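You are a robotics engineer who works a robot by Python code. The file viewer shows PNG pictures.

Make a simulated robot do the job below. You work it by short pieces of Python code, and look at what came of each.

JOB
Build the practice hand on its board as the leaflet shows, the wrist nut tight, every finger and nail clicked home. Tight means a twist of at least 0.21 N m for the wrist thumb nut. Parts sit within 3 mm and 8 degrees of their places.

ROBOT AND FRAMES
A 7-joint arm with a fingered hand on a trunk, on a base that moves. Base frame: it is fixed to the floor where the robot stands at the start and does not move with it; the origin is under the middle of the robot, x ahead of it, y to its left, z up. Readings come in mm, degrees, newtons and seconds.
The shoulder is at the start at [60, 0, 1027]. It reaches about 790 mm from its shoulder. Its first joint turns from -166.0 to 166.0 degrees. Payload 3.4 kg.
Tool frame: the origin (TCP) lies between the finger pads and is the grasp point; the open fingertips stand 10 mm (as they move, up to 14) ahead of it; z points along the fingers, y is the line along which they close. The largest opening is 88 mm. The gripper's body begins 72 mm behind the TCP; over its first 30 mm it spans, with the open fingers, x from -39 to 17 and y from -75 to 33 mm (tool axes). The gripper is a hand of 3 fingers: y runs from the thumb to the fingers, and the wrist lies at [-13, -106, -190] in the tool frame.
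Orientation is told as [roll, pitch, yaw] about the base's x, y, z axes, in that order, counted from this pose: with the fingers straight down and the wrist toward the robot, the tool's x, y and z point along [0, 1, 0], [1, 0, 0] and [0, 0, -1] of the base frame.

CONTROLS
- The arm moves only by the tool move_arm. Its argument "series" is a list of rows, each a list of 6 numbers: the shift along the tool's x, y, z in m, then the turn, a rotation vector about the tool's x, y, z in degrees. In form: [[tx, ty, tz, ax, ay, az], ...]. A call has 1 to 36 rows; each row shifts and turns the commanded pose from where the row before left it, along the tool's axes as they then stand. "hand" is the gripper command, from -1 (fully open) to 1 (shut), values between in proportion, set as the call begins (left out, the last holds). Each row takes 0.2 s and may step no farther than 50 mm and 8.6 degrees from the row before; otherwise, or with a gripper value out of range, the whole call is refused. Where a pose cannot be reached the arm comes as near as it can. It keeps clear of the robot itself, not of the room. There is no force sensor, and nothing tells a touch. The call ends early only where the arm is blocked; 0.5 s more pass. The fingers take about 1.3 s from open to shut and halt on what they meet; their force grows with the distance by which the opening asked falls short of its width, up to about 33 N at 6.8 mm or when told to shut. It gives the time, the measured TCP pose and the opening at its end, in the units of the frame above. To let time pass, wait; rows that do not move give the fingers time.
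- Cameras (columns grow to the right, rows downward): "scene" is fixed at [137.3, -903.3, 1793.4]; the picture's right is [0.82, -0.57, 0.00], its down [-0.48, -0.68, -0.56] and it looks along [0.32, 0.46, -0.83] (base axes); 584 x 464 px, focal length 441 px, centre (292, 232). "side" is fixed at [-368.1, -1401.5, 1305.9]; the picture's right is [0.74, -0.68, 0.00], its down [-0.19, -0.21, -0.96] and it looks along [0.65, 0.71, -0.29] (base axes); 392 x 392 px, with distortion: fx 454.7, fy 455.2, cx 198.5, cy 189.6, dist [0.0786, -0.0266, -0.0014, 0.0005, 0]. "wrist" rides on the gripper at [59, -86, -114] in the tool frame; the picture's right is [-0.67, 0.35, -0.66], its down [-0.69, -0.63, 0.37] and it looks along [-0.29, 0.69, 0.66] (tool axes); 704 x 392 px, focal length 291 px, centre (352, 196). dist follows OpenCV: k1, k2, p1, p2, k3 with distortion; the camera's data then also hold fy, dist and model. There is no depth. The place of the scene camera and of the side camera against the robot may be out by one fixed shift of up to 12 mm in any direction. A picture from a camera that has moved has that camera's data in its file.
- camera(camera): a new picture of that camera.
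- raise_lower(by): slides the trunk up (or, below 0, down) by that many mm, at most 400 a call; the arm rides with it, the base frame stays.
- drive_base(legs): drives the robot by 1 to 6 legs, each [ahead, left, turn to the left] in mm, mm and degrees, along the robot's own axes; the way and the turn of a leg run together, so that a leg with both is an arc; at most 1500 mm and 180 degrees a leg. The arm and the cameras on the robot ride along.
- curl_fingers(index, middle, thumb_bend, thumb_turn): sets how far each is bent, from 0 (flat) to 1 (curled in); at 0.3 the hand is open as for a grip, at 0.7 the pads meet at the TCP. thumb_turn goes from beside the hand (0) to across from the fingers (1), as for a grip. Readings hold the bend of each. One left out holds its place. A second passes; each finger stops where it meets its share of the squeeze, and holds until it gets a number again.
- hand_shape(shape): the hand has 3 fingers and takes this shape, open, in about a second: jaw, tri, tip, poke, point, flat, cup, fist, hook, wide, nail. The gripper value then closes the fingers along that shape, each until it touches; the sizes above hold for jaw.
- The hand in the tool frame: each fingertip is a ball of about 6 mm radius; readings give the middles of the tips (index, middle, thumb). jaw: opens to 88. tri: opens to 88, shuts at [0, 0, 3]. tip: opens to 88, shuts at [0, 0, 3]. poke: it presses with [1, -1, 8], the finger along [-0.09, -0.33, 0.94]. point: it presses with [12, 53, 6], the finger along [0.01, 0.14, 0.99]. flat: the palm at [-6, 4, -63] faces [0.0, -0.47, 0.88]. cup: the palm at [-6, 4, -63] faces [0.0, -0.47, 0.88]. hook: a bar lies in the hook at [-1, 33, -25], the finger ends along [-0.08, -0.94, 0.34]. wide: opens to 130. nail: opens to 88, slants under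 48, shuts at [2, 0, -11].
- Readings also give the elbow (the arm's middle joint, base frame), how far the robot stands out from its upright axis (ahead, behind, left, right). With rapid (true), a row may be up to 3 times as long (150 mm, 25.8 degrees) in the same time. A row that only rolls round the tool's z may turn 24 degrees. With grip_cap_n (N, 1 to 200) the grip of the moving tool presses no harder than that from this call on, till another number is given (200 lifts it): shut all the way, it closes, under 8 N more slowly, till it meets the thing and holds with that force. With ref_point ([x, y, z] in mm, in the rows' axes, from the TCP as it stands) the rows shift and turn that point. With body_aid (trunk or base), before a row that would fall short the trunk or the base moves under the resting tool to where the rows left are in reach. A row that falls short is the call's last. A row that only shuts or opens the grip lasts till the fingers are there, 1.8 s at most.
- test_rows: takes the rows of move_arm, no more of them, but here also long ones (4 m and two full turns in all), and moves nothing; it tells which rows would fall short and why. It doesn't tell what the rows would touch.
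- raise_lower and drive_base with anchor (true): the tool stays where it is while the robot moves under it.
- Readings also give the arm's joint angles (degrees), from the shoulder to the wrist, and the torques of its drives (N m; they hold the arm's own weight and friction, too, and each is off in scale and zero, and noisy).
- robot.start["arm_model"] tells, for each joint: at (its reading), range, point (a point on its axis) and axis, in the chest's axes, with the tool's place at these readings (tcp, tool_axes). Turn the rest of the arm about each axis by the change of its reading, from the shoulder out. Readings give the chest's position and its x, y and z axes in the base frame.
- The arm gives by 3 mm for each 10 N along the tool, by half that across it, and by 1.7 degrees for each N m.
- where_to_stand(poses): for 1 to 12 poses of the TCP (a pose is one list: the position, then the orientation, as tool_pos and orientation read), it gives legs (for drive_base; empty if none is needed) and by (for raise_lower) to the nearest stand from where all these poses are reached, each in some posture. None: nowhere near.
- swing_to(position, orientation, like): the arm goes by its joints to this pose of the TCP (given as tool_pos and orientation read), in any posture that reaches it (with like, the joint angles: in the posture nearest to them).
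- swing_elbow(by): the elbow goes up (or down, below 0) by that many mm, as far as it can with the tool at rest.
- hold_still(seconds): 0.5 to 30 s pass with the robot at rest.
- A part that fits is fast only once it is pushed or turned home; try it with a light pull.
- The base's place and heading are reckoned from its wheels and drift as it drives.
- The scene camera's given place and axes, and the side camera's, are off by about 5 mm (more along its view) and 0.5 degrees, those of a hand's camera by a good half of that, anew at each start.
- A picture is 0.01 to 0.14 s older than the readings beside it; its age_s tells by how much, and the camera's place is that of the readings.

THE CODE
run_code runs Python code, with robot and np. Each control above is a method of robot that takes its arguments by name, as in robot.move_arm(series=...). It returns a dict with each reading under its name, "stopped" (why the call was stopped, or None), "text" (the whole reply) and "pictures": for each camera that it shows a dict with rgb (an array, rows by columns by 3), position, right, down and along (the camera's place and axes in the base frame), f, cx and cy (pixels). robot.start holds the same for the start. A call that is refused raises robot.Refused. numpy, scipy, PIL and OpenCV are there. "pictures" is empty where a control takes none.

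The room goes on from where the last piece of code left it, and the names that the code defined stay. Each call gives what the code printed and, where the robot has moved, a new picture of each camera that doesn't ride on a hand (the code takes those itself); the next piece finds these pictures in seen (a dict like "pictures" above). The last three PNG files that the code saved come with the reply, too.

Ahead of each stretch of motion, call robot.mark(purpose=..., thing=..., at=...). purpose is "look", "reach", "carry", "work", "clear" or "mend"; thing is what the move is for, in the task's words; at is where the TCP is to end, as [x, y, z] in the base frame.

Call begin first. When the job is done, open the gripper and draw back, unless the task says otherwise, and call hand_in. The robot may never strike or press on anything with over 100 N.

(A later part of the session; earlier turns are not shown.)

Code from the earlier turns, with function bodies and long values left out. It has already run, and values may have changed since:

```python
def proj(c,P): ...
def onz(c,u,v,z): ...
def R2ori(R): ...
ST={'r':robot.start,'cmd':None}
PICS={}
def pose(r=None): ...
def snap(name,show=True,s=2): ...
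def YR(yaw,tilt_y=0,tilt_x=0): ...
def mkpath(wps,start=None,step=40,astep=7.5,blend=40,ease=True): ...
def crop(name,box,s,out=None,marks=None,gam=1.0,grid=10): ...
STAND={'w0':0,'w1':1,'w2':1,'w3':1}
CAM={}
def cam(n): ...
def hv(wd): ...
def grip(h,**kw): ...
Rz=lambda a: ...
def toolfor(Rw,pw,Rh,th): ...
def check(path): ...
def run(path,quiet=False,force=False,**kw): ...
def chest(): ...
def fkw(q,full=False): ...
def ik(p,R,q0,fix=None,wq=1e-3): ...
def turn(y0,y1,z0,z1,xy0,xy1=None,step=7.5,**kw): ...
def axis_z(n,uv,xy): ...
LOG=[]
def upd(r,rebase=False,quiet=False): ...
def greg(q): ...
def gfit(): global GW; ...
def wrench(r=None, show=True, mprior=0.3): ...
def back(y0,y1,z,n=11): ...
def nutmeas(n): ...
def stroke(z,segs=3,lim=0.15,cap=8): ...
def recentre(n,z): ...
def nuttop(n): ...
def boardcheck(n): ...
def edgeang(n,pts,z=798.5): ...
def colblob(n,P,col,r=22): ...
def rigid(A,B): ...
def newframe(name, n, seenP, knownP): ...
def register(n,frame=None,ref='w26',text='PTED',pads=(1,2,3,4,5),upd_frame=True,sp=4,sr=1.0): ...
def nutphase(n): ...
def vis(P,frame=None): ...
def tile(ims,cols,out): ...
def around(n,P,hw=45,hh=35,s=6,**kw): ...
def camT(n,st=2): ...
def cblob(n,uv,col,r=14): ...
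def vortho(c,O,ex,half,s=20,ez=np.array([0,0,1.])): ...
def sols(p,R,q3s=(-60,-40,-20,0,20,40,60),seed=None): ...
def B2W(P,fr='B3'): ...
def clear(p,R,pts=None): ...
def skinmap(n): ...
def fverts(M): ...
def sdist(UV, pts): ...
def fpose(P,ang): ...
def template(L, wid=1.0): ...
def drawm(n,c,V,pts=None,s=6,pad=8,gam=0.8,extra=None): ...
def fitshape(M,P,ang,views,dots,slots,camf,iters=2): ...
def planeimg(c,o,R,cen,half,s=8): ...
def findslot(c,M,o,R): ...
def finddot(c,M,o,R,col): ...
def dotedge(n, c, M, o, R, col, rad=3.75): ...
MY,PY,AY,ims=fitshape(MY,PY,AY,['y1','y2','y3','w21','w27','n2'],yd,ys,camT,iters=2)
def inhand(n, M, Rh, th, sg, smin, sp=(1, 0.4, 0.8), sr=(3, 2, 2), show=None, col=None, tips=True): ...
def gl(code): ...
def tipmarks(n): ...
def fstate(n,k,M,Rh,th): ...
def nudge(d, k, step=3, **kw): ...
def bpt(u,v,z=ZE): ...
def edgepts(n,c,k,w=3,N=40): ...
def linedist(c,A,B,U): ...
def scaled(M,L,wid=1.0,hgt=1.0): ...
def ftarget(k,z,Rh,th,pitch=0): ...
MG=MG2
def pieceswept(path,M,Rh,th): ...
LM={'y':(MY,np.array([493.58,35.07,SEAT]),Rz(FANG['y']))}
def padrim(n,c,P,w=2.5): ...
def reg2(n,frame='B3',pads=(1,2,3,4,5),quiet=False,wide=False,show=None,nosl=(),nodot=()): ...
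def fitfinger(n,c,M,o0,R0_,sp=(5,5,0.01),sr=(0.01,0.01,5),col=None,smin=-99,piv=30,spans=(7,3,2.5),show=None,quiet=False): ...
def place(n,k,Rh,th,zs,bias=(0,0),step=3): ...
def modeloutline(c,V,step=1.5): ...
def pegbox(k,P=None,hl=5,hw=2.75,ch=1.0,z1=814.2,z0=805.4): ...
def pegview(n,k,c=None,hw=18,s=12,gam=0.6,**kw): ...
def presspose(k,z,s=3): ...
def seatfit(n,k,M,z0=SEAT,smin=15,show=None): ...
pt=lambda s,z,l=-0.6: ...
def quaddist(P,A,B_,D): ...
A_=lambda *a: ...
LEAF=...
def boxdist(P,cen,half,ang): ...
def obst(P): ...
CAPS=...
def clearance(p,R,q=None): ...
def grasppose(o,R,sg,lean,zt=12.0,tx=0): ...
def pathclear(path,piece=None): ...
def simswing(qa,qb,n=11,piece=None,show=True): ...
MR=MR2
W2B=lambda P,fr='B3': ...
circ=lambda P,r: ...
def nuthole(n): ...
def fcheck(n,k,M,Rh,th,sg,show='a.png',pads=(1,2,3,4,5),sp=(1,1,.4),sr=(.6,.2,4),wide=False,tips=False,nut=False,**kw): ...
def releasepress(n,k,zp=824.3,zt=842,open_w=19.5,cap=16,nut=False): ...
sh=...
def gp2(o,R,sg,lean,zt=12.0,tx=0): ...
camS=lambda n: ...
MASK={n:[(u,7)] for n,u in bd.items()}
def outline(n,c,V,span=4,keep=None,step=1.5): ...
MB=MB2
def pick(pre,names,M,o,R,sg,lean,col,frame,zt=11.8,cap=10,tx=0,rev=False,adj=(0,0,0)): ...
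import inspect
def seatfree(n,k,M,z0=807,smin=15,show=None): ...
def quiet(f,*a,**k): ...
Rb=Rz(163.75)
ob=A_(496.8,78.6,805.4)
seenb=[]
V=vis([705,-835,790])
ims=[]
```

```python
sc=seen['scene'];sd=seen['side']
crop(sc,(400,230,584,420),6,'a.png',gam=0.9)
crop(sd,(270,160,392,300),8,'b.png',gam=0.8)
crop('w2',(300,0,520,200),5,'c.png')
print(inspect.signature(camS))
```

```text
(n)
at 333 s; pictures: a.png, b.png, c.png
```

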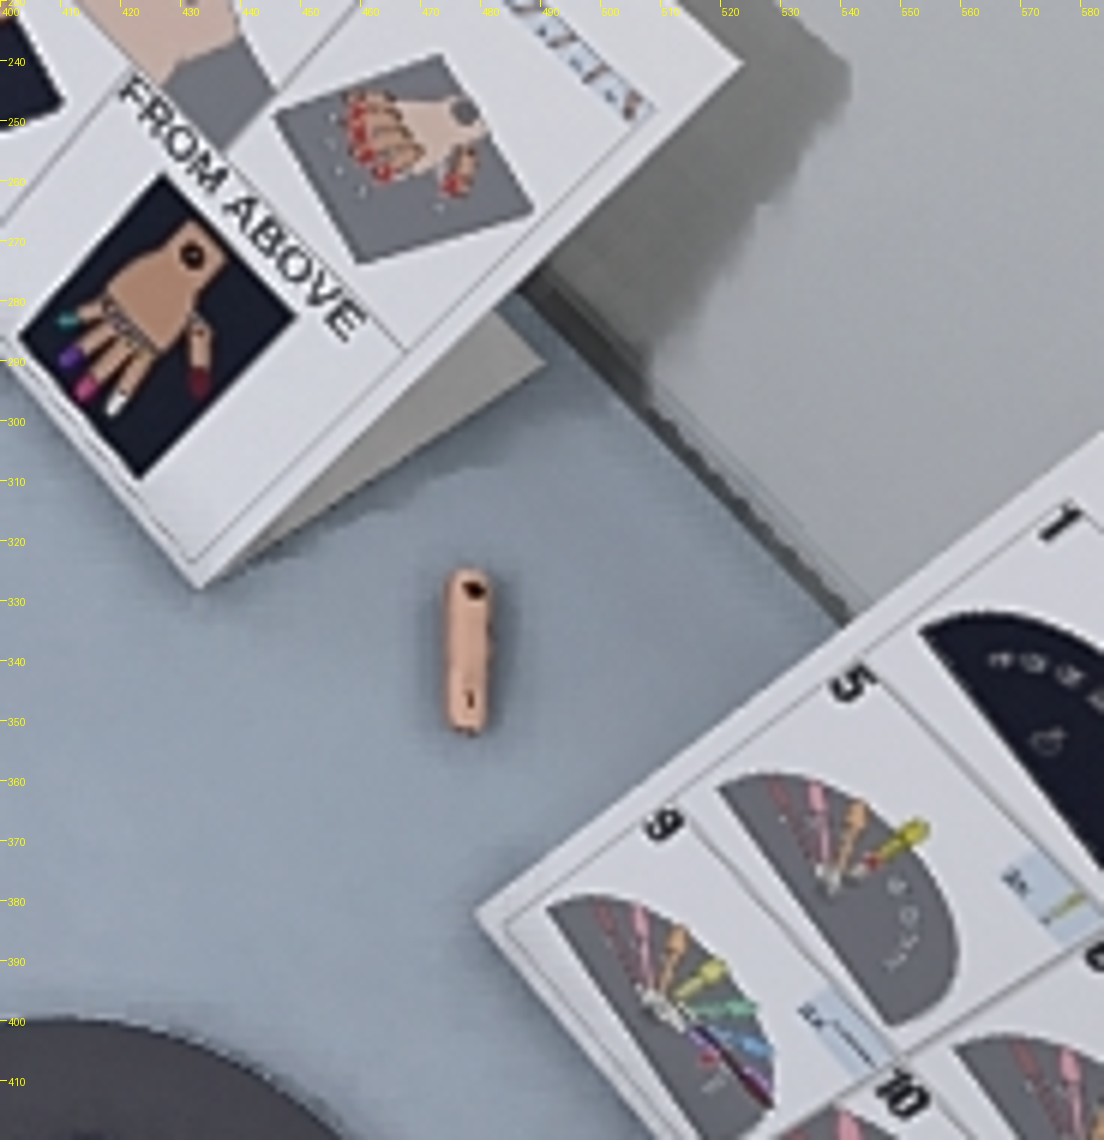

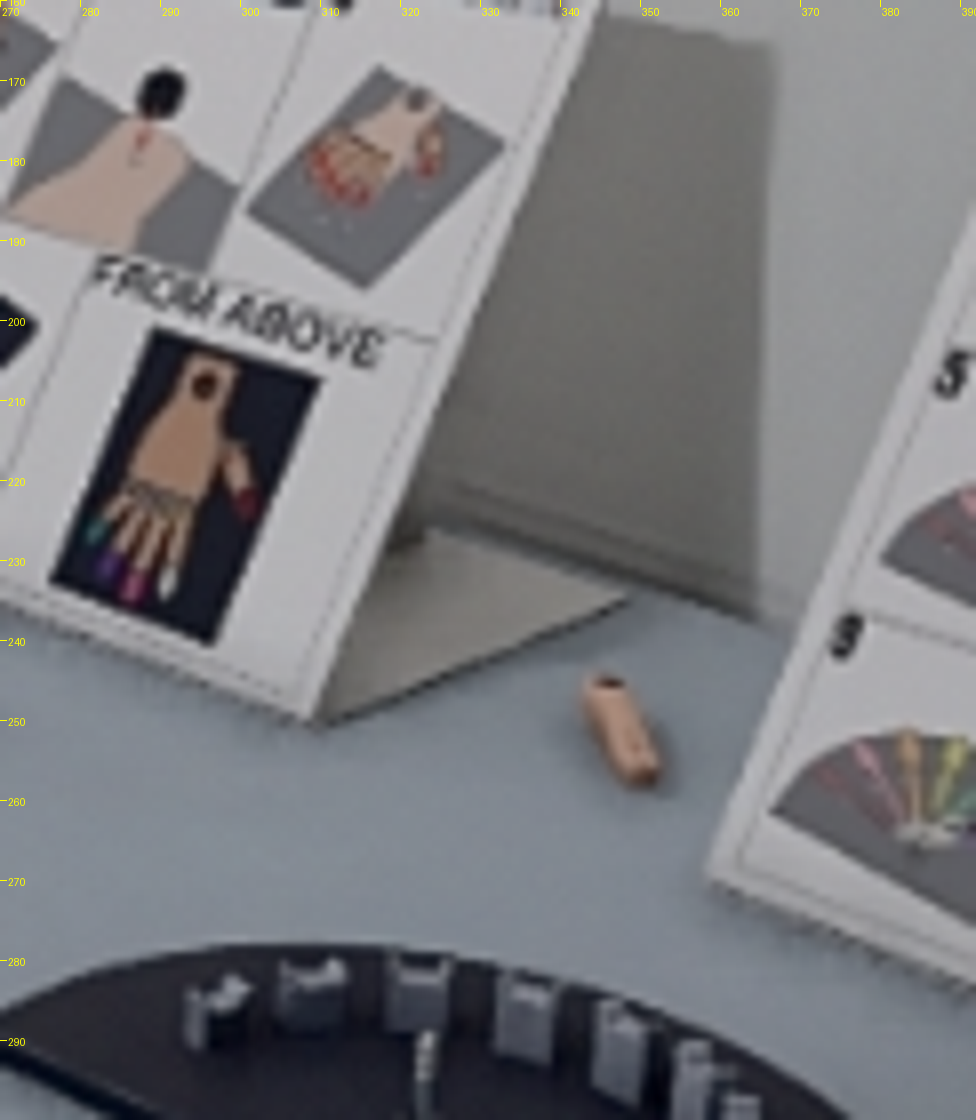

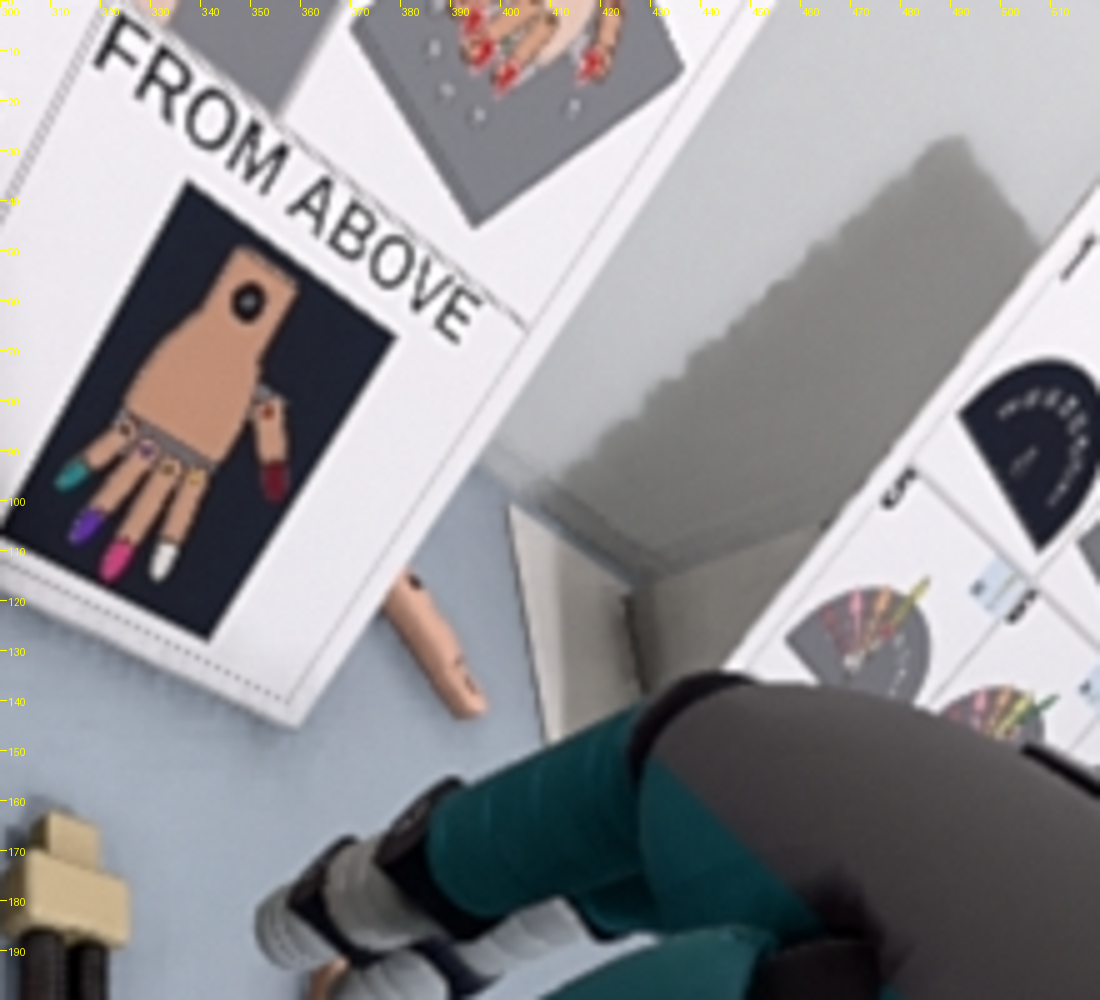

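```python
cs=camS('scene') if True else None
dk=onz(cs,479.0,328.2,796.5);sk=onz(cs,478.2,346.2,791.7);print(dk,sk,np.linalg.norm((sk-dk)[:2]),np.degrees(np.arctan2(*(sk-dk)[1::-1]))%360)
cd=camS('side');print(onz(cd,346.2,245.2,796.5),onz(cd,349.6,253.5,791.7), onz(cam('w2'),383,116.3,796.5),onz(cam('w2'),394,136.5,791.7))
print('leaf corners',onz(cs,433,328,779.5),onz(cs,479,382,779.5),onz(cs,490.5,290.3,780))
ok,Rk_=fpose([720,-822],220.5)
sh=chest()[0];print(sh)
for name,yaw,s in (('end',40.5,22),('rev',-49.5,30)):
  for ty in (-15,0,15):
    for tx in (-15,-8,0,8,15):
        R=YR(yaw,ty,tx);p=ok+Rk_@[s,0,9]-3*R[:,2]
        w=p+R@[-13,-106,-190]
        print(name,ty,tx,'wrist',w.round(0),'d',round(np.linalg.norm(w-sh)),clearance(p,R))
```

```text
Traceback (most recent call last):
  File "code189", line 1, in <module>
    cs=camS('scene') if True else None
       ~~~~^^^^^^^^^
  File "code162", line 1, in <lambda>
    camS=lambda n:camT(n,STAND[n])
                         ~~~~~^^^
KeyError: 'scene'
at 333 s; pictures: none, as the robot has not moved
```

```python
print([k for k in CAM if not k[0] in 'wygrbn' or k in('scene','side')])
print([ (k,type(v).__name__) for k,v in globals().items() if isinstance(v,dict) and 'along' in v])
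ok,Rk_=fpose([720,-822],220.5)
sh=chest()[0];print(sh)
for name,yaw,s in (('end',40.5,22),('rev',-49.5,30)):
  for ty in (-15,0,15):
    for tx in (-15,-8,0,8,15):
        R=YR(yaw,ty,tx);p=ok+Rk_@[s,0,9]-3*R[:,2]
        w=p+R@[-13,-106,-190]
        print(name,ty,tx,'wrist',w.round(0),'d',round(np.linalg.norm(w-sh)),clearance(p,R))
```

```text
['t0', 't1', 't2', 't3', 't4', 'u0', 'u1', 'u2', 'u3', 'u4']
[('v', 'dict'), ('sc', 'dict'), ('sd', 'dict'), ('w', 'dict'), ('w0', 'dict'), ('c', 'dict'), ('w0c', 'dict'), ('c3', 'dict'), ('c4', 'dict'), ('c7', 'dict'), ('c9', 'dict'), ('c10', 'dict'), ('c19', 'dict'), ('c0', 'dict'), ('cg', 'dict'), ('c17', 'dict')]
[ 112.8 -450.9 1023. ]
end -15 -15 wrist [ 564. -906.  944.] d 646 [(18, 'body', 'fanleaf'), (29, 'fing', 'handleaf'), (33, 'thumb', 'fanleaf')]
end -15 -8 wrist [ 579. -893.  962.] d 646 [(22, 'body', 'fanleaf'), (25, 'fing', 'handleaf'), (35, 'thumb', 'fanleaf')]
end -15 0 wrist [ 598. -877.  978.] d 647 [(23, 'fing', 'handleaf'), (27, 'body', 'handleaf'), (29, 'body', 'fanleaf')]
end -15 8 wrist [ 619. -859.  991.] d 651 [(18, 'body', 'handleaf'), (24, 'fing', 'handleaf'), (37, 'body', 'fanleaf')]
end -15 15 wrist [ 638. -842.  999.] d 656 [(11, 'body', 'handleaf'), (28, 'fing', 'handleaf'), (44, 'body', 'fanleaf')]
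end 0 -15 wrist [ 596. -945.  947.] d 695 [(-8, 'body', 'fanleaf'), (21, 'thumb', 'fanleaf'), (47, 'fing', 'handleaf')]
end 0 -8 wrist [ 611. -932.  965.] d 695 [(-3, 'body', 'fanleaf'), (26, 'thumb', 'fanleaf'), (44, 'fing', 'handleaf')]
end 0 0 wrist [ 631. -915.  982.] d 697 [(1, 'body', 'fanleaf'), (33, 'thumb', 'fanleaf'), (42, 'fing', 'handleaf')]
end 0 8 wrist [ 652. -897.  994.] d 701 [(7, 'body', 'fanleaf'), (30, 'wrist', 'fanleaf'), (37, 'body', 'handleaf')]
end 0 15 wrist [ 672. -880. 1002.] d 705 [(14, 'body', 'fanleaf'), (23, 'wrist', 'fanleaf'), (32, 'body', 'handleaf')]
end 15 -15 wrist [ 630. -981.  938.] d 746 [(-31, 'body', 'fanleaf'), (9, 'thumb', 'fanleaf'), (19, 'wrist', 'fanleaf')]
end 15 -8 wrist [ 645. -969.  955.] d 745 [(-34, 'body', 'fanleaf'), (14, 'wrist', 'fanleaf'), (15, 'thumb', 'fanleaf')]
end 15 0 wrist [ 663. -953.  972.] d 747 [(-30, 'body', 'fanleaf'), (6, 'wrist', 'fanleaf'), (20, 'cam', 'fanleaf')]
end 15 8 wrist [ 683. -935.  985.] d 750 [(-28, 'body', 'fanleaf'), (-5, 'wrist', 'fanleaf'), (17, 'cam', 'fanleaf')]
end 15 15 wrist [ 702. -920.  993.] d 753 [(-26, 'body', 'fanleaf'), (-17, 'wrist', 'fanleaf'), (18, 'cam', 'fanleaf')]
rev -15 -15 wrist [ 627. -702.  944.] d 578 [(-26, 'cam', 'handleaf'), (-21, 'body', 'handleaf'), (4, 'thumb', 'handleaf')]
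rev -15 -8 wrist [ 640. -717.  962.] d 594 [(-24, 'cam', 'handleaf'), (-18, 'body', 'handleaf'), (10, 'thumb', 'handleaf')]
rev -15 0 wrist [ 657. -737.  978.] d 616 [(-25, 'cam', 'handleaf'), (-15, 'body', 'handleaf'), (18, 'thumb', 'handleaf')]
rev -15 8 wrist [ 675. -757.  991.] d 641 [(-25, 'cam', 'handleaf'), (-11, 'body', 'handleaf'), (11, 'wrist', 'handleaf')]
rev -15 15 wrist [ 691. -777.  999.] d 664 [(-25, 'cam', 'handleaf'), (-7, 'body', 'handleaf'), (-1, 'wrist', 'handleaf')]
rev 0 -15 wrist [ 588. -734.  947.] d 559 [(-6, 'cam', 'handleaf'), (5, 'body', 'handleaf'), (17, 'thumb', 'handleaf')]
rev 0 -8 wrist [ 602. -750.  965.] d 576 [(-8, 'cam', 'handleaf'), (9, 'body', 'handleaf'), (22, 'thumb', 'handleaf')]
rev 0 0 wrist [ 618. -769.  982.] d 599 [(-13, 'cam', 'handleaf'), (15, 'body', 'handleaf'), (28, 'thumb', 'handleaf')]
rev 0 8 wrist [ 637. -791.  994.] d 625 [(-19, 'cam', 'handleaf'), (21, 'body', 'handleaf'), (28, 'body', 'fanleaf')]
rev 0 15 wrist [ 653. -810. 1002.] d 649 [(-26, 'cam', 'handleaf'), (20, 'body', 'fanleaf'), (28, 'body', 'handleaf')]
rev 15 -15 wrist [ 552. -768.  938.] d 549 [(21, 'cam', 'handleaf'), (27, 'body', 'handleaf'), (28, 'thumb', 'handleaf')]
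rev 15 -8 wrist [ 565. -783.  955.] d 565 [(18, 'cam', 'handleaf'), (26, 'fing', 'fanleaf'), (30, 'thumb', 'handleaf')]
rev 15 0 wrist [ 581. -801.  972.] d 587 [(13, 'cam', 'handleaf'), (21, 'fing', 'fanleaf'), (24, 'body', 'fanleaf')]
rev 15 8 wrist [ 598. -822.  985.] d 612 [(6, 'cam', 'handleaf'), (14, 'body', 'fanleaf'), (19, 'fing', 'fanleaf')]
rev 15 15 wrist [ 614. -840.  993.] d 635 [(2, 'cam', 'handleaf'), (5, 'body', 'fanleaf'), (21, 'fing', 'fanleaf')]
at 333 s; pictures: none, as the robot has not moved
```

```python
def wts(poses):
    r=robot.where_to_stand(poses=[[float(x) for x in list(p)+list(R2ori(R))] for p,R in poses]);return r['text'][:200]
for name,yaw,ty,tx,s in (('end',40.5,-12,0,22),('rev',-49.5,16,0,33),('rev',-49.5,16,-6,33),('rev',-49.5,22,0,30),('rev',-49.5,25,-5,25)):
    R=YR(yaw,ty,tx);p=ok+Rk_@[s,0,9]-3*R[:,2];w=p+R@[-13,-106,-190]
    print(name,ty,tx,p.round(0),'d',round(np.linalg.norm(w-sh)),clearance(p,R),wts([(p,R)]));sols(p,R,(-20,0,20))
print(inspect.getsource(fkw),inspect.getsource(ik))
```

```text
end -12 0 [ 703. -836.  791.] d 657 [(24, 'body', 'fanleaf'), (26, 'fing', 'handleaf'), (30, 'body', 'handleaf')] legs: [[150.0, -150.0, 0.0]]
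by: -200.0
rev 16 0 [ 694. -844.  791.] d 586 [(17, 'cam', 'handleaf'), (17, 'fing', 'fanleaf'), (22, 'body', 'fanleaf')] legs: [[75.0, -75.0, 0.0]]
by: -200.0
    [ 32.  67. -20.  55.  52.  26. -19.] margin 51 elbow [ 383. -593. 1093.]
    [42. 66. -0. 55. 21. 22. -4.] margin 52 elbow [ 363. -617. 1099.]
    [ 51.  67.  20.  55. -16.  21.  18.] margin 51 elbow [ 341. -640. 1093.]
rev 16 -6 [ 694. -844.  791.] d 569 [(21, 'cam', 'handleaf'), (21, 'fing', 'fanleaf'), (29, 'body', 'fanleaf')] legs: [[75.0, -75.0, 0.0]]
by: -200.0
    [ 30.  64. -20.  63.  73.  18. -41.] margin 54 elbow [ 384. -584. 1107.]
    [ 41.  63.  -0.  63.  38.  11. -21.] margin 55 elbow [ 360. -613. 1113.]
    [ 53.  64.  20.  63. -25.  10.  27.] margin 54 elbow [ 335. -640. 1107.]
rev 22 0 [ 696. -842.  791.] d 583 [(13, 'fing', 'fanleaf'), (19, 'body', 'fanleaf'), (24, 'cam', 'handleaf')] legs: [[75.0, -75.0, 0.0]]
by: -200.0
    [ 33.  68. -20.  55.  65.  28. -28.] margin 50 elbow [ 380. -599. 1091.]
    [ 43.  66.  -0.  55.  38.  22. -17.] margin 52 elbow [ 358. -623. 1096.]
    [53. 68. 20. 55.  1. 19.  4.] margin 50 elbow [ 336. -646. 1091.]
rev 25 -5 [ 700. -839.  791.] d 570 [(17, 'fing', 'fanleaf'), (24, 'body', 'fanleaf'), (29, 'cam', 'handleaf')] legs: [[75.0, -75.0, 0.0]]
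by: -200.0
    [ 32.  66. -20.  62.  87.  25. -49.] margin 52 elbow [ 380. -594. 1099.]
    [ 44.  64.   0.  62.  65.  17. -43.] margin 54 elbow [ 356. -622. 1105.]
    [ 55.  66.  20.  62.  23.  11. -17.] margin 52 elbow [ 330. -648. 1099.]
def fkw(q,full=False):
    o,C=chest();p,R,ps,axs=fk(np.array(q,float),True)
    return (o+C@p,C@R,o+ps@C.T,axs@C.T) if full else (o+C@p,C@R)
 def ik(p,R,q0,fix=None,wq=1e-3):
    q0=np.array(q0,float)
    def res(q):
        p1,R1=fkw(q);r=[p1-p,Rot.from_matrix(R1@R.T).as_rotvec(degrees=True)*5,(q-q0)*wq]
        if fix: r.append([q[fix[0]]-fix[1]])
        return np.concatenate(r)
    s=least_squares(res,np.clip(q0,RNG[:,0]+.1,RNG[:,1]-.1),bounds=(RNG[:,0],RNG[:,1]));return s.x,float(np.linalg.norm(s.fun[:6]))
at 333 s; pictures: scene, side
```

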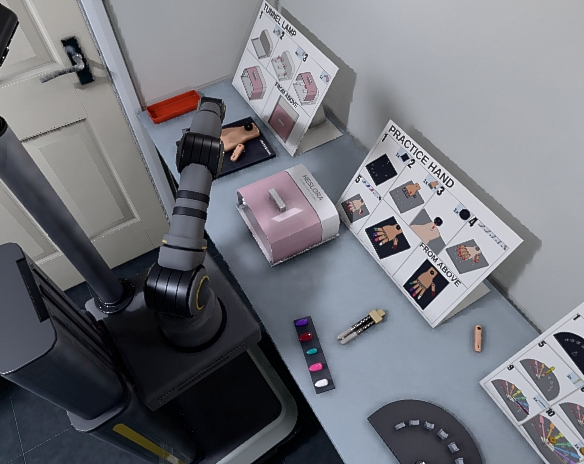

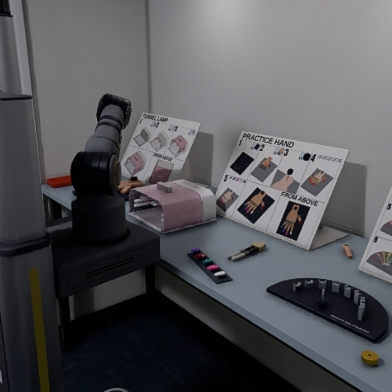

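```python
cmd_keep=ST['cmd']
p0,Rr=pose();print(p0,R2ori(Rr))
def planK(ty,tx,s):
    R=YR(-49.5,ty,tx);p=ok+Rk_@[s,0,9]-3*R[:,2]
    return [(p0+[0,0,45],Rr),(A_(520,-60,940),YR(62)),(A_(535,-200,950),YR(40)),(A_(548,-400,952),YR(5)),(A_(570,-640,930),YR(-35,ty/2)),(p+[-75,0,70],R),(p+[-12,0,28],R),(p,R)]
for ty,tx,s in ((16,0,33),(16,-6,33),(22,0,30)):
    path=mkpath(planK(ty,tx,s),start=(p0,Rr),step=47);ST['cmd']=(p0,Rr)
    print(len(path),check(path),pathclear(path[3:]))
ST['cmd']=cmd_keep
```

```text
[500.7  74.1 830.4] [ 0.1 -0.9 72. ]
26 (True, 'every row is in reach\nfingertips at the last pose, as now bent (base frame): [[696.0, -843.0, 789.0], [687.0, -853.0, 786.0], [694.0, -850.0, 790.0]]') [((8, 'fing', 'fanleaf'), [662.0, -844.0, 832.0]), ((14, 'fing', 'fanleaf'), [688.0, -844.0, 804.0]), ((17, 'cam', 'handleaf'), [694.0, -844.0, 791.0])]
26 (True, 'every row is in reach\nfingertips at the last pose, as now bent (base frame): [[696.0, -843.0, 789.0], [688.0, -853.0, 785.0], [694.0, -850.0, 790.0]]') [((11, 'fing', 'fanleaf'), [662.0, -844.0, 831.0]), ((18, 'fing', 'fanleaf'), [688.0, -844.0, 804.0]), ((21, 'cam', 'handleaf'), [694.0, -844.0, 791.0])]
26 (True, 'every row is in reach\nfingertips at the last pose, as now bent (base frame): [[699.0, -841.0, 790.0], [690.0, -851.0, 785.0], [697.0, -848.0, 789.0]]') [((7, 'fing', 'fanleaf'), [664.0, -842.0, 832.0]), ((10, 'fing', 'fanleaf'), [690.0, -842.0, 804.0]), ((13, 'fing', 'fanleaf'), [696.0, -842.0, 791.0])]
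at 333 s; pictures: scene, side
```

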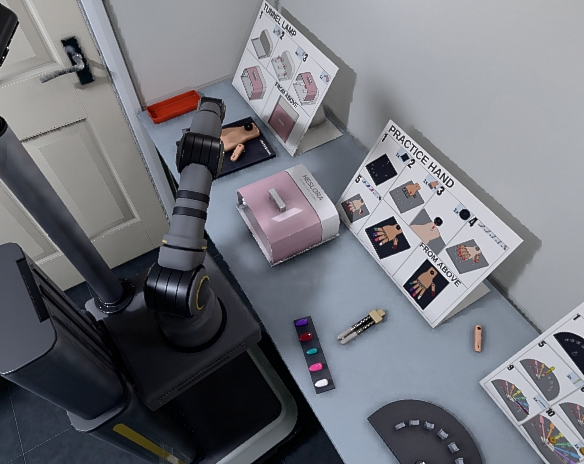

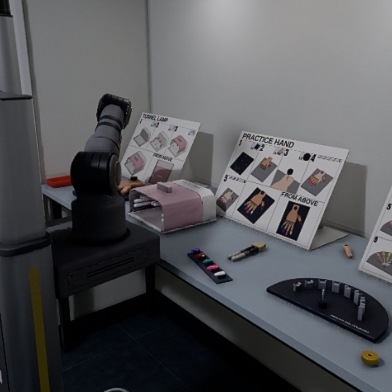

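```python
p0,Rr=pose();RK=YR(-49.5,16,-3)
P1=A_(628,-822,858)
wps=[(p0+[0,0,45],Rr),(A_(520,-60,940),YR(62)),(A_(535,-200,950),YR(40)),(A_(548,-400,952),YR(5)),(A_(565,-640,935),YR(-35,8)),(A_(590,-780,890),RK),(P1,RK)]
path=mkpath(wps,start=(p0,Rr),step=47);print(pathclear(path[3:]),clearance(P1,RK))
robot.mark(purpose='clear',thing='ring finger',at=[float(x) for x in p0+[0,0,16]])
ST['cmd']=(p0-[0,0,0],Rr)
run([(p0+[0,0,4],Rr),(p0+[0,0,14],Rr)],quiet=True)
robot.mark(purpose='reach',thing='little finger',at=[float(x) for x in P1])
run(mkpath(wps,step=47),hand=hv(36),grip_cap_n=10)
snap('k0');STAND['k0']=3
```

```text
[((38, 'tips', 'lamp'), [537.0, -235.0, 950.0]), ((38, 'tips', 'lamp'), [540.0, -277.0, 951.0]), ((38, 'tips', 'lamp'), [543.0, -319.0, 951.0])] [(46, 'fing', 'fanleaf'), (76, 'thumb', 'handleaf'), (81, 'fing', 'handleaf')]
t 339.6 pos [627.3, -822.7, 856.8] ori [15.0, -3.2, -49.5] w 35.8 stop None | cmd [ 628. -822.  858.] [ 16.   -3.  -49.5]
   q [43.2, 41.5, -1.9, 86.7, 44.6, 13.7, -29.9] tq [-0.68, -11.77, 0.1, -4.97, 0.12, -0.31, -0.02] chest [113.8, -452.2, 1022.9]
at 340 s; pictures: scene, side, k0.png
```

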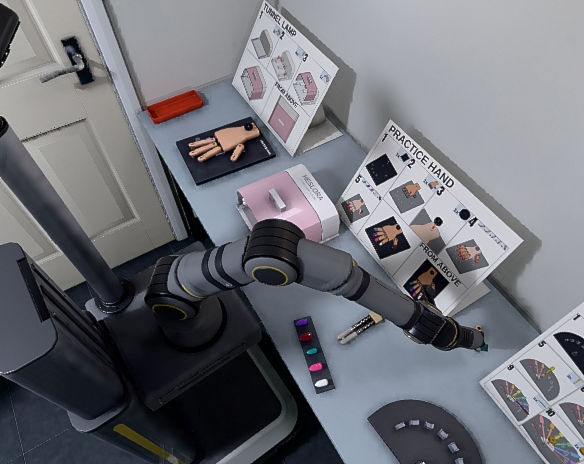

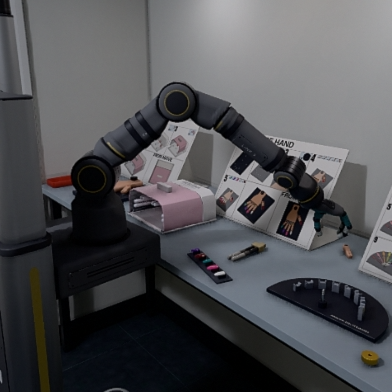

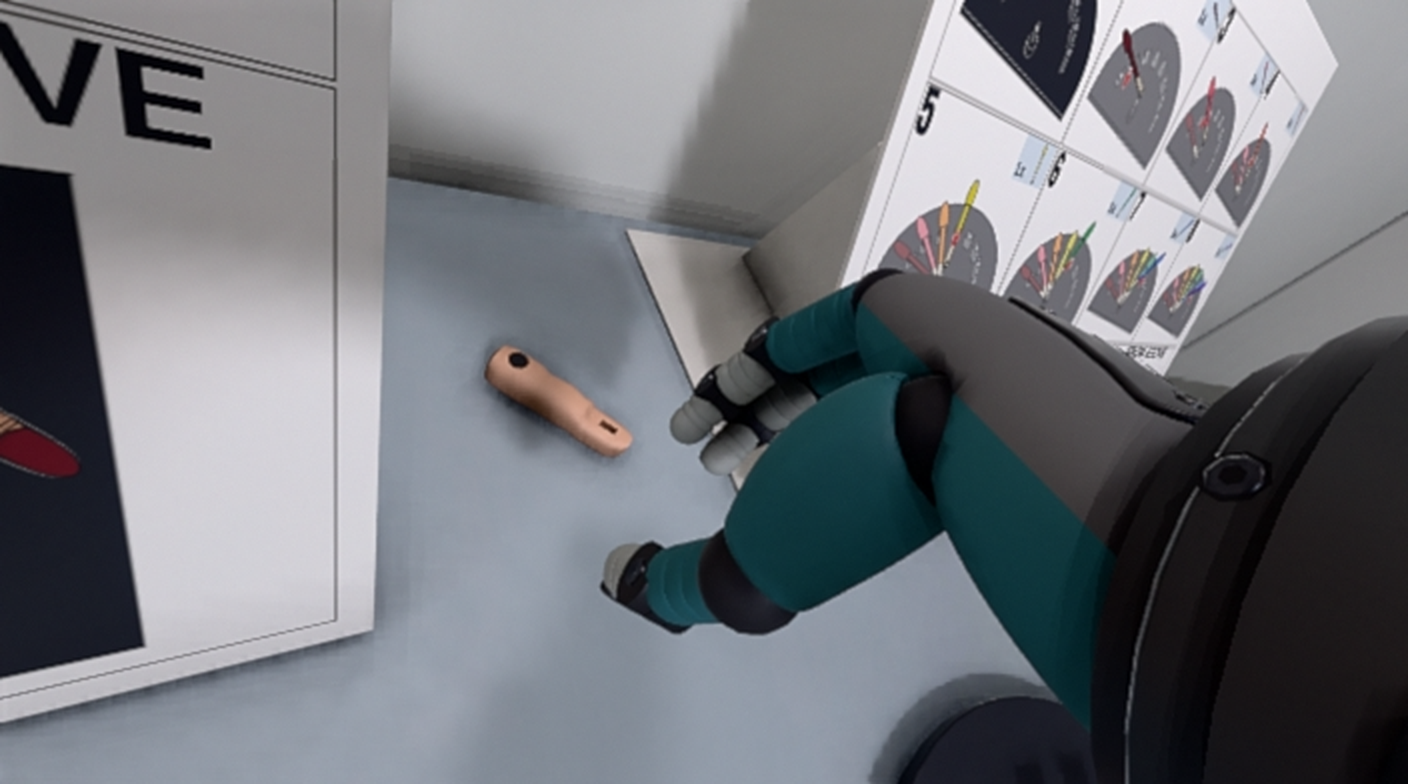

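```python
c=cam('k0');print(c['position'])
ud=cblob('k0',(259.5,180),'k',r=8);print(ud)
dk=onz(c,*ud,796.6);sk=onz(c,304.5,213.5,791.7);print(dk,sk,np.linalg.norm((sk-dk)[:2]),np.degrees(np.arctan2(*(sk-dk)[1::-1]))%360)
print('hand leaf corner',onz(c,186.5,315,779.5),'other',onz(c,0,361,779.5),'fan foot',onz(c,313.5,115.5,781),onz(c,369,245,781))
def edge(v,t): return v[0]+t*(v[2]-v[0])
h=LEAF['handleaf'];f=LEAF['fanleaf']
E1=np.array([h[1]+t*(h[2]-h[0]) for t in np.linspace(0,.7,15)]);E2=np.array([edge(f,t) for t in np.linspace(0,.9,15)])
crop('k0',(0,0,704,392),2,'a.png',marks=[proj(c,E1),(proj(c,E2),(255,0,0))],grid=50)
crop('k0',(230,160,330,240),10,'b.png')
```

```text
[ 584.3 -735.6  978.5]
(260.22, 178.93)
[ 717.7 -825.4  796.6] [ 683.7 -853.9  791.7] 44.38156642213817 220.01843167823358
hand leaf corner [ 635.3 -760.9  779.5] other [ 640.1 -689.8  779.5] fan foot [ 817.3 -924.4  781. ] [ 647.2 -911.4  781. ]
at 340 s; pictures: a.png, b.png
```

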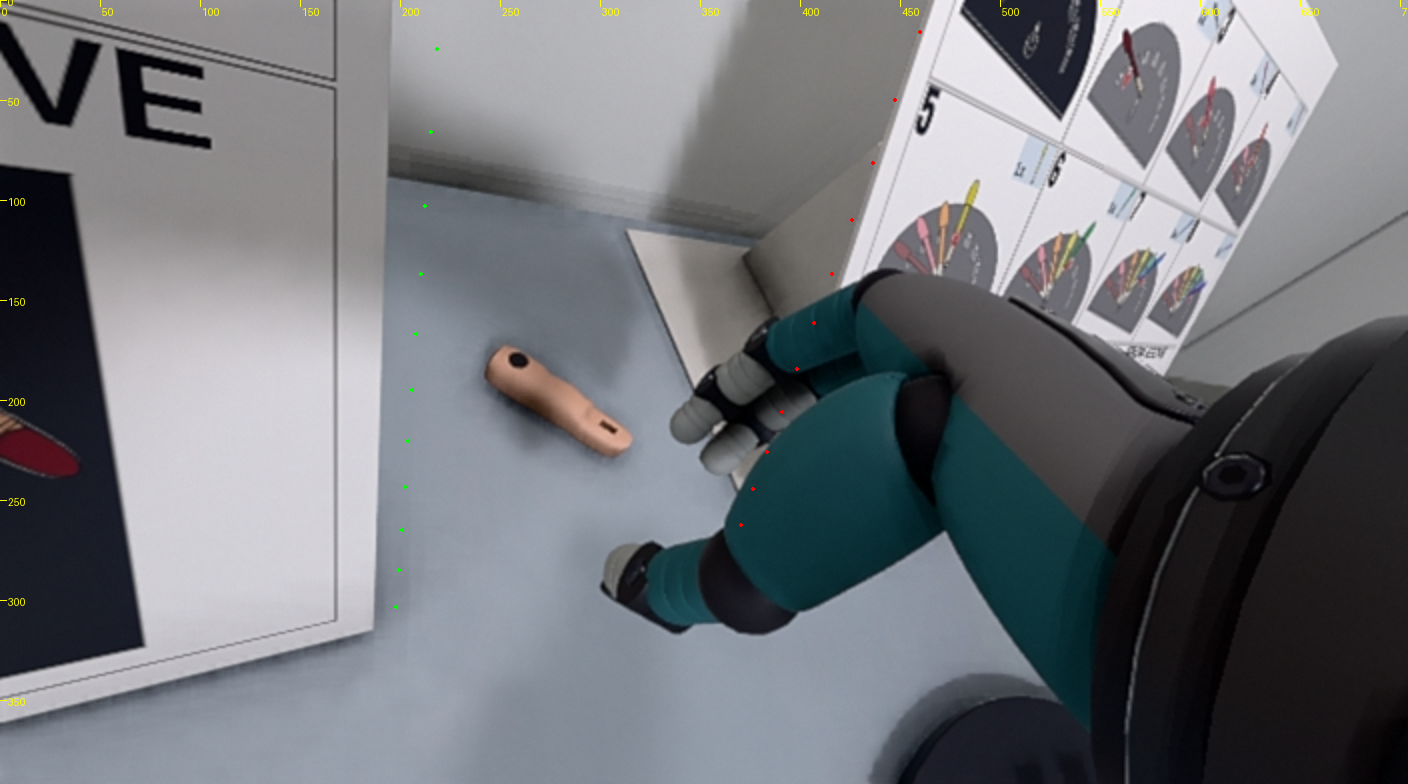

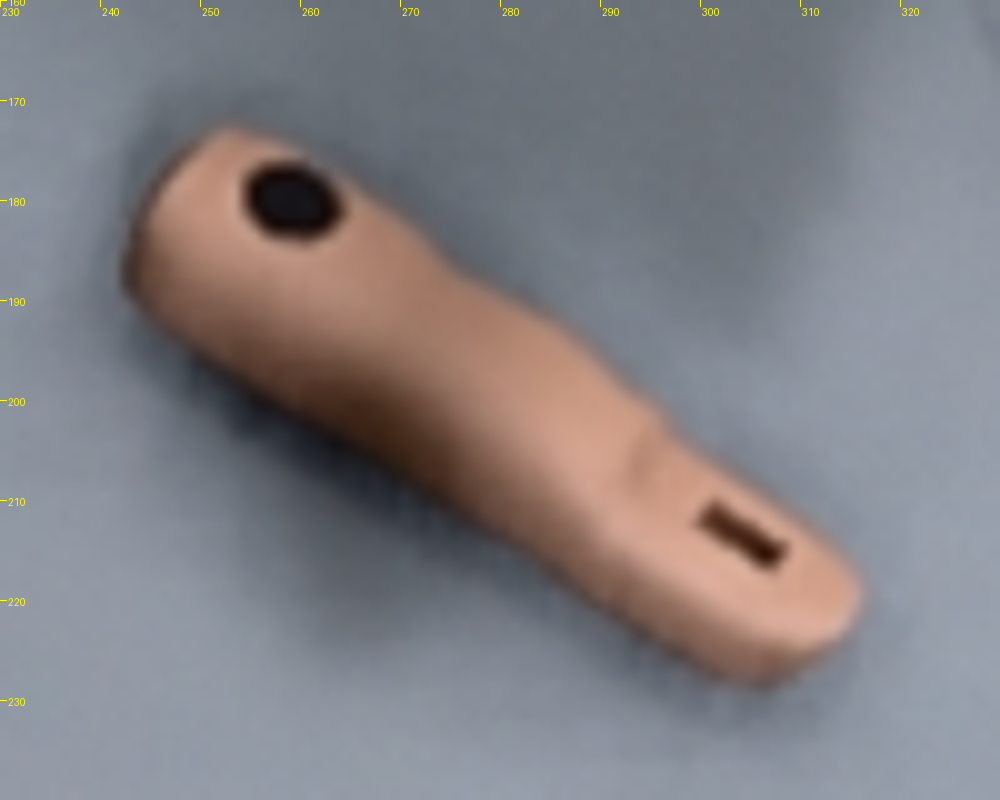

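```python
LEAF['handleaf']=(A_(664,-343,779.5),A_(635.3,-761,779.5),A_(792,-351,1054))
LEAF['fanleaf']=(A_(632,-909,779.5),A_(600,-1344,779.5),A_(766,-918,1050))
ud=A_(259.4,180.1);us=A_(304.2,213.5);MASK['k0']=[(ud,7)]
dk=onz(c,*ud,796.6);sk=onz(c,*us,791.7);ang=np.degrees(np.arctan2(*(sk-dk)[1::-1]));print(dk,sk,ang%360,np.linalg.norm((sk-dk)[:2]))
MK0=scaled(MB,44,0.93,1.0);MK0['s'][9:]=44+A_(-0.5,4.6,8.3,10.4);MK0['s'][7:9]=[34.5,34.8];print(MK0['s'])
MK,Pk,angk,ims=fitshape(MK0,dk,ang,['k0'],{'k0':ud},{'k0':us},cam);ims[0].save('a.png')
ok,Rk_=fpose(Pk,angk)
for ty,tx,s in ((16,-3,28),(12,-3,25),(10,-3,24),(8,-4,24)):
    pg,Rg=gp2(ok,Rk_,s,ty,12.5,tx);print(ty,pg,clearance(pg,Rg),check([(pg,Rg)])[1])
```

```text
[ 716.6 -824.4  796.6] [ 683.8 -853.7  791.7] 221.70504242606324 44.000432045837776
[-9.5 -8.6 -3.5  7.3 12.1 21.  28.1 34.5 34.8 43.5 48.6 52.3 54.4]
{'s': array([-9.4, -8. , -3.7,  7.3, 12.5, 21.6, 28.7, 34. , 34.3, 43.5, 48.9, 52.7, 55.2]), 'a': array([4.4, 6.6, 8.2, 8.1, 7.3, 7.7, 7.1, 7.4, 7.5, 7.6, 7.3, 5.8, 3.3]), 't': array([15.1, 16.3, 17. , 17.2, 15.9, 17.2, 15.6, 15.5, 13.1, 12.5, 12.7, 12.8, 12.4]), 'b': array([1.3, 0.9, 0.3, 0.3, 0.5, 0.5, 0.6, 0.6, 0.7, 1. , 1. , 2.6, 6.2]), 'n': 2.8999515595255483, 'L': 43.964818924780815, 'zd': 17.02441983836833, 'zs': 12.520151952840799} [ 716.6 -824.4] -138.76 [[ 0.1]
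 [-0.1]]
16 [ 694.8 -843.3  791.9] [(15, 'cam', 'handleaf'), (23, 'fing', 'fanleaf'), (29, 'body', 'fanleaf')] every row is in reach
fingertips at the last pose, as now bent (base frame): [[713.0, -861.0, 790.0], [703.0, -870.0, 786.0], [678.0, -828.0, 787.0]]
12 [ 697.2 -841.2  791.9] [(6, 'cam', 'handleaf'), (31, 'fing', 'fanleaf'), (34, 'body', 'fanleaf')] every row is in reach
fingertips at the last pose, as now bent (base frame): [[716.0, -859.0, 790.0], [705.0, -868.0, 787.0], [680.0, -826.0, 787.0]]
10 [ 698.1 -840.4  792. ] [(2, 'cam', 'handleaf'), (32, 'body', 'handleaf'), (34, 'fing', 'fanleaf')] every row is in reach
fingertips at the last pose, as now bent (base frame): [[717.0, -858.0, 790.0], [706.0, -867.0, 787.0], [681.0, -826.0, 787.0]]
8 [ 698.1 -840.3  792. ] [(0, 'cam', 'handleaf'), (28, 'body', 'handleaf'), (36, 'thumb', 'handleaf')] every row is in reach
fingertips at the last pose, as now bent (base frame): [[716.0, -858.0, 790.0], [706.0, -867.0, 788.0], [681.0, -826.0, 787.0]]
at 340 s; pictures: scene, side, a.png
```

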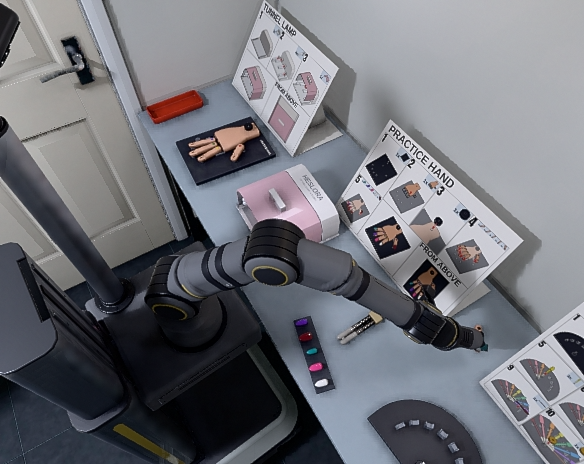

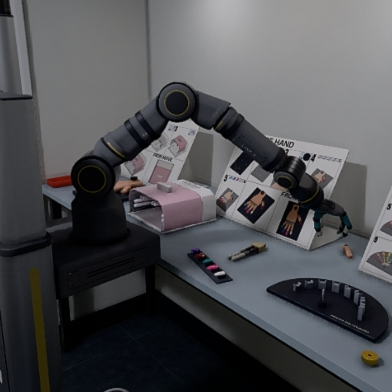

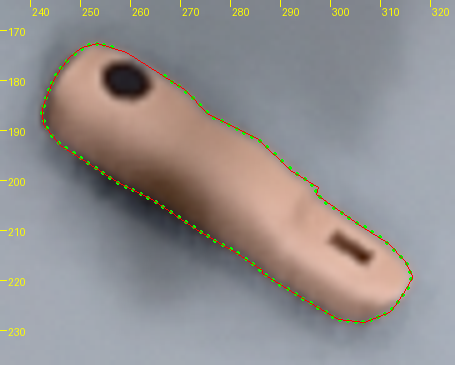

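```python
pg,Rg=gp2(ok,Rk_,27,18,13.6,-3);pg=pg+Rg[:,1]*0.6
c=cam('k0');wps=[(pg+[-14,3,26],Rg),(pg+[-1,0,12],Rg)]
path=mkpath(wps,start=(c['tp'],c['tR']),step=26,blend=12);print(pathclear(path),clearance(pg,Rg),pg)
robot.mark(purpose='reach',thing='little finger',at=[float(x) for x in B2W(pg,3)])
ST['cmd']=(c['tp'].copy(),c['tR'].copy())
path=path[:-1]+[(pg+[-1,0,11],Rg),(pg+[0,0,5],Rg),(pg+[0,0,1.5],Rg),(pg,Rg)]
run(path)
snap('k1');STAND['k1']=3;c=cam('k1')
MASK['k1']=[(proj(c,ok+Rk_@[0,0,MK['zd']]),11)]
o,R,inf=fitfinger('k1',c,MK,ok,Rk_,show='a.png');print('pad middle in piece frame',R.T@(c['tp']+3*c['tR'][:,2]-o),'tips',(PICS['k1']['tips']@c['tR'].T+c['tp']-o)@R);wrench()
```

```text
[((20, 'fing', 'fanleaf'), [688.0, -841.0, 813.0]), ((20, 'fing', 'fanleaf'), [695.0, -843.0, 805.0]), ((21, 'fing', 'fanleaf'), [671.0, -837.0, 827.0])] [(18, 'cam', 'handleaf'), (21, 'fing', 'fanleaf'), (28, 'body', 'fanleaf')] [ 695.9 -843.1  793. ]
t 341.6 pos [697.3, -842.7, 791.6] ori [18.4, -3.1, -48.3] w 35.8 stop None | cmd [ 695.9 -843.1  793. ] [ 18.   -3.  -48.8]
   q [40.1, 64.6, -4.0, 58.8, 44.0, 18.5, -23.7] tq [0.03, -13.29, -0.13, -5.6, 0.12, -0.33, -0.05] chest [113.9, -452.3, 1022.9]
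k1 fit dx [ 0.42  0.43 -0.    0.   -0.   -0.66 -0.01] N 115 rms 0.37 slot [ 2.63 -0.4 ] dot [] | o [ 716.8  -825.24  779.5 ] rpy [   0.     -0.   -139.42]
pad middle in piece frame [27.2  0.5  9.7] tips [[ 21.9  24.9  12.2]
 [ 35.8  24.9   8.5]
 [ 27.6 -23.5   9.2]]
   F [ 0.9 -1.1 -1.2] Mz 0.11 +- 0.09 resid [ 0.42  0.57  0.31 -0.02 -0.06 -0.1  -0.07]
at 342 s; pictures: scene, side, k1.png, a.png
```

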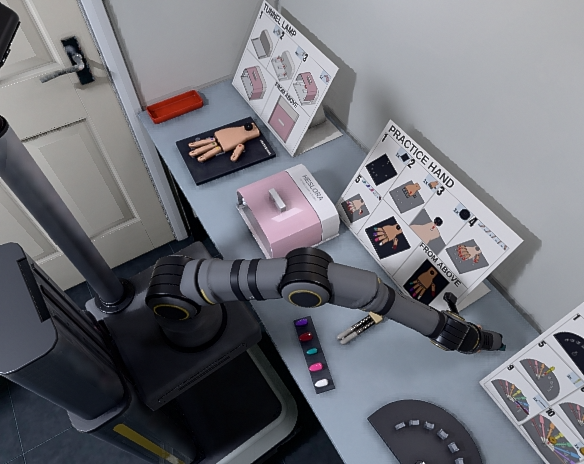

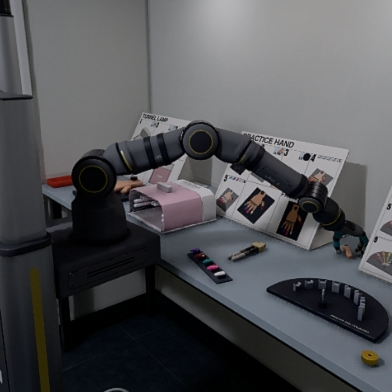

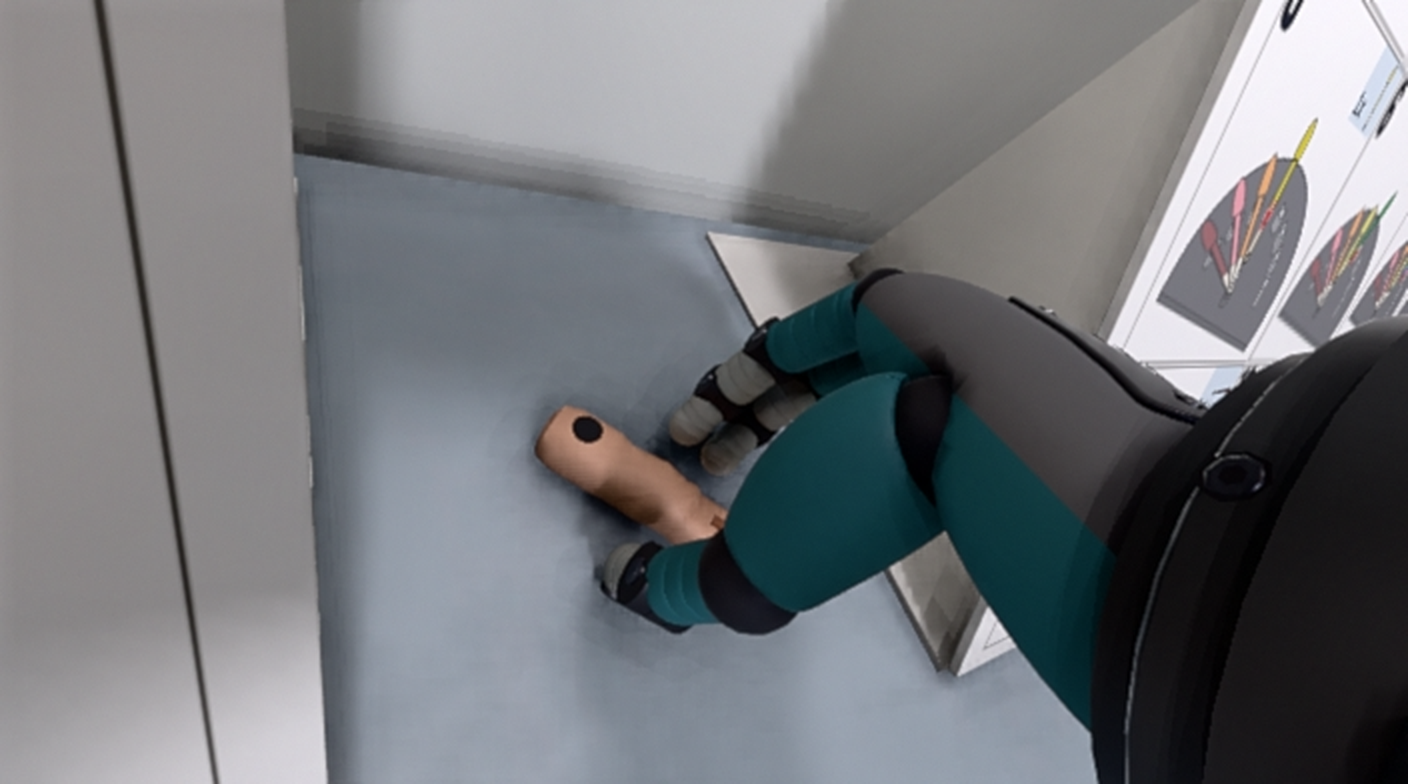

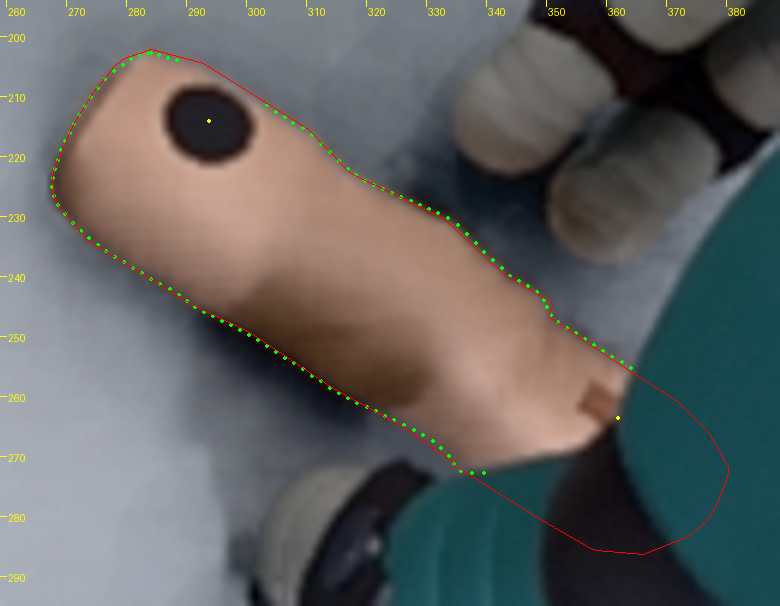

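```python
ok1,Rk1=o.copy(),R.copy()
grip(1,grip_cap_n=10);snap('k2',False);STAND['k2']=3;c=cam('k2')
T=PICS['k2']['tips'];gap=(T[0,1]+T[1,1])/2-T[2,1];print('gap',gap);assert 20<gap<29
MASK['k2']=MASK['k1']
o,R,inf=fitfinger('k2',c,MK,ok1,Rk1,sp=(2,2,.5),sr=(1,.5,5),show='a.png')
Rhk,thk=c['tR'].T@R,c['tR'].T@(o-c['tp'])
od,Rd=fpose([552,-742],170)
pd_,Rd_=toolfor(Rd,od+[0,0,0.3],Rhk,thk);print(pd_,R2ori(Rd_),clearance(pd_,Rd_))
p0,Rr=c['tp'].copy(),c['tR'].copy()
wps=[(p0+[-4,1,22],Rr),(A_(628,-822,828),Rr),(pd_+[14,-12,30],Rz(8)@Rd_),(pd_+[0,0,12],Rd_)]
path=mkpath(wps,start=(p0,Rr),step=34,blend=16)+[(pd_+[0,0,7],Rd_),(pd_+[0,0,4],Rd_)]
print(len(path),pathclear(path,(MK,Rhk,thk)));ST['cmd']=(p0,Rr);print(check(path))
```

```text
t 343.3 pos [697.3, -842.8, 792.0] ori [18.2, -3.3, -48.3] w 12.5 stop None | cmd [ 695.9 -843.1  793. ] [ 18.   -3.  -48.8]
   q [40.1, 64.5, -4.0, 58.8, 44.0, 18.5, -23.7] tq [-0.19, -12.87, -0.54, -5.1, 0.04, -0.17, -0.02] chest [113.9, -452.2, 1022.9]
   tips [[5.2, 8.4, 3.2], [-9.4, 9.5, 3.2], [0.1, -13.2, 2.3]] bend [0.68, 0.68, 0.63, 1.0]
gap 22.15
k2 fit dx [ 0.07 -2.52  1.74  0.06  0.07 -1.43 -0.15] N 90 rms 0.33 slot [-0.21 -0.09] dot [] | o [ 715.6  -823.94  781.27] rpy [   0.05    0.07 -140.85]
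[ 523.8 -739.9  791. ] [ 18.2  -3.2 -97.7] [(108, 'cam', 'handleaf'), (112, 'thumb', 'handleaf'), (122, 'fing', 'handleaf')]
13 [((18, 'tips', 'handleaf'), [604.0, -803.0, 826.0]), ((20, 'fing', 'fanleaf'), [692.0, -843.0, 806.0]), ((20, 'tips', 'handleaf'), [619.0, -815.0, 827.0])]
(True, 'every row is in reach\nfingertips at the last pose, as now bent (base frame): [[529.0, -750.0, 796.0], [516.0, -749.0, 791.0], [527.0, -728.0, 794.0]]')
at 343 s; pictures: scene, side, a.png
```

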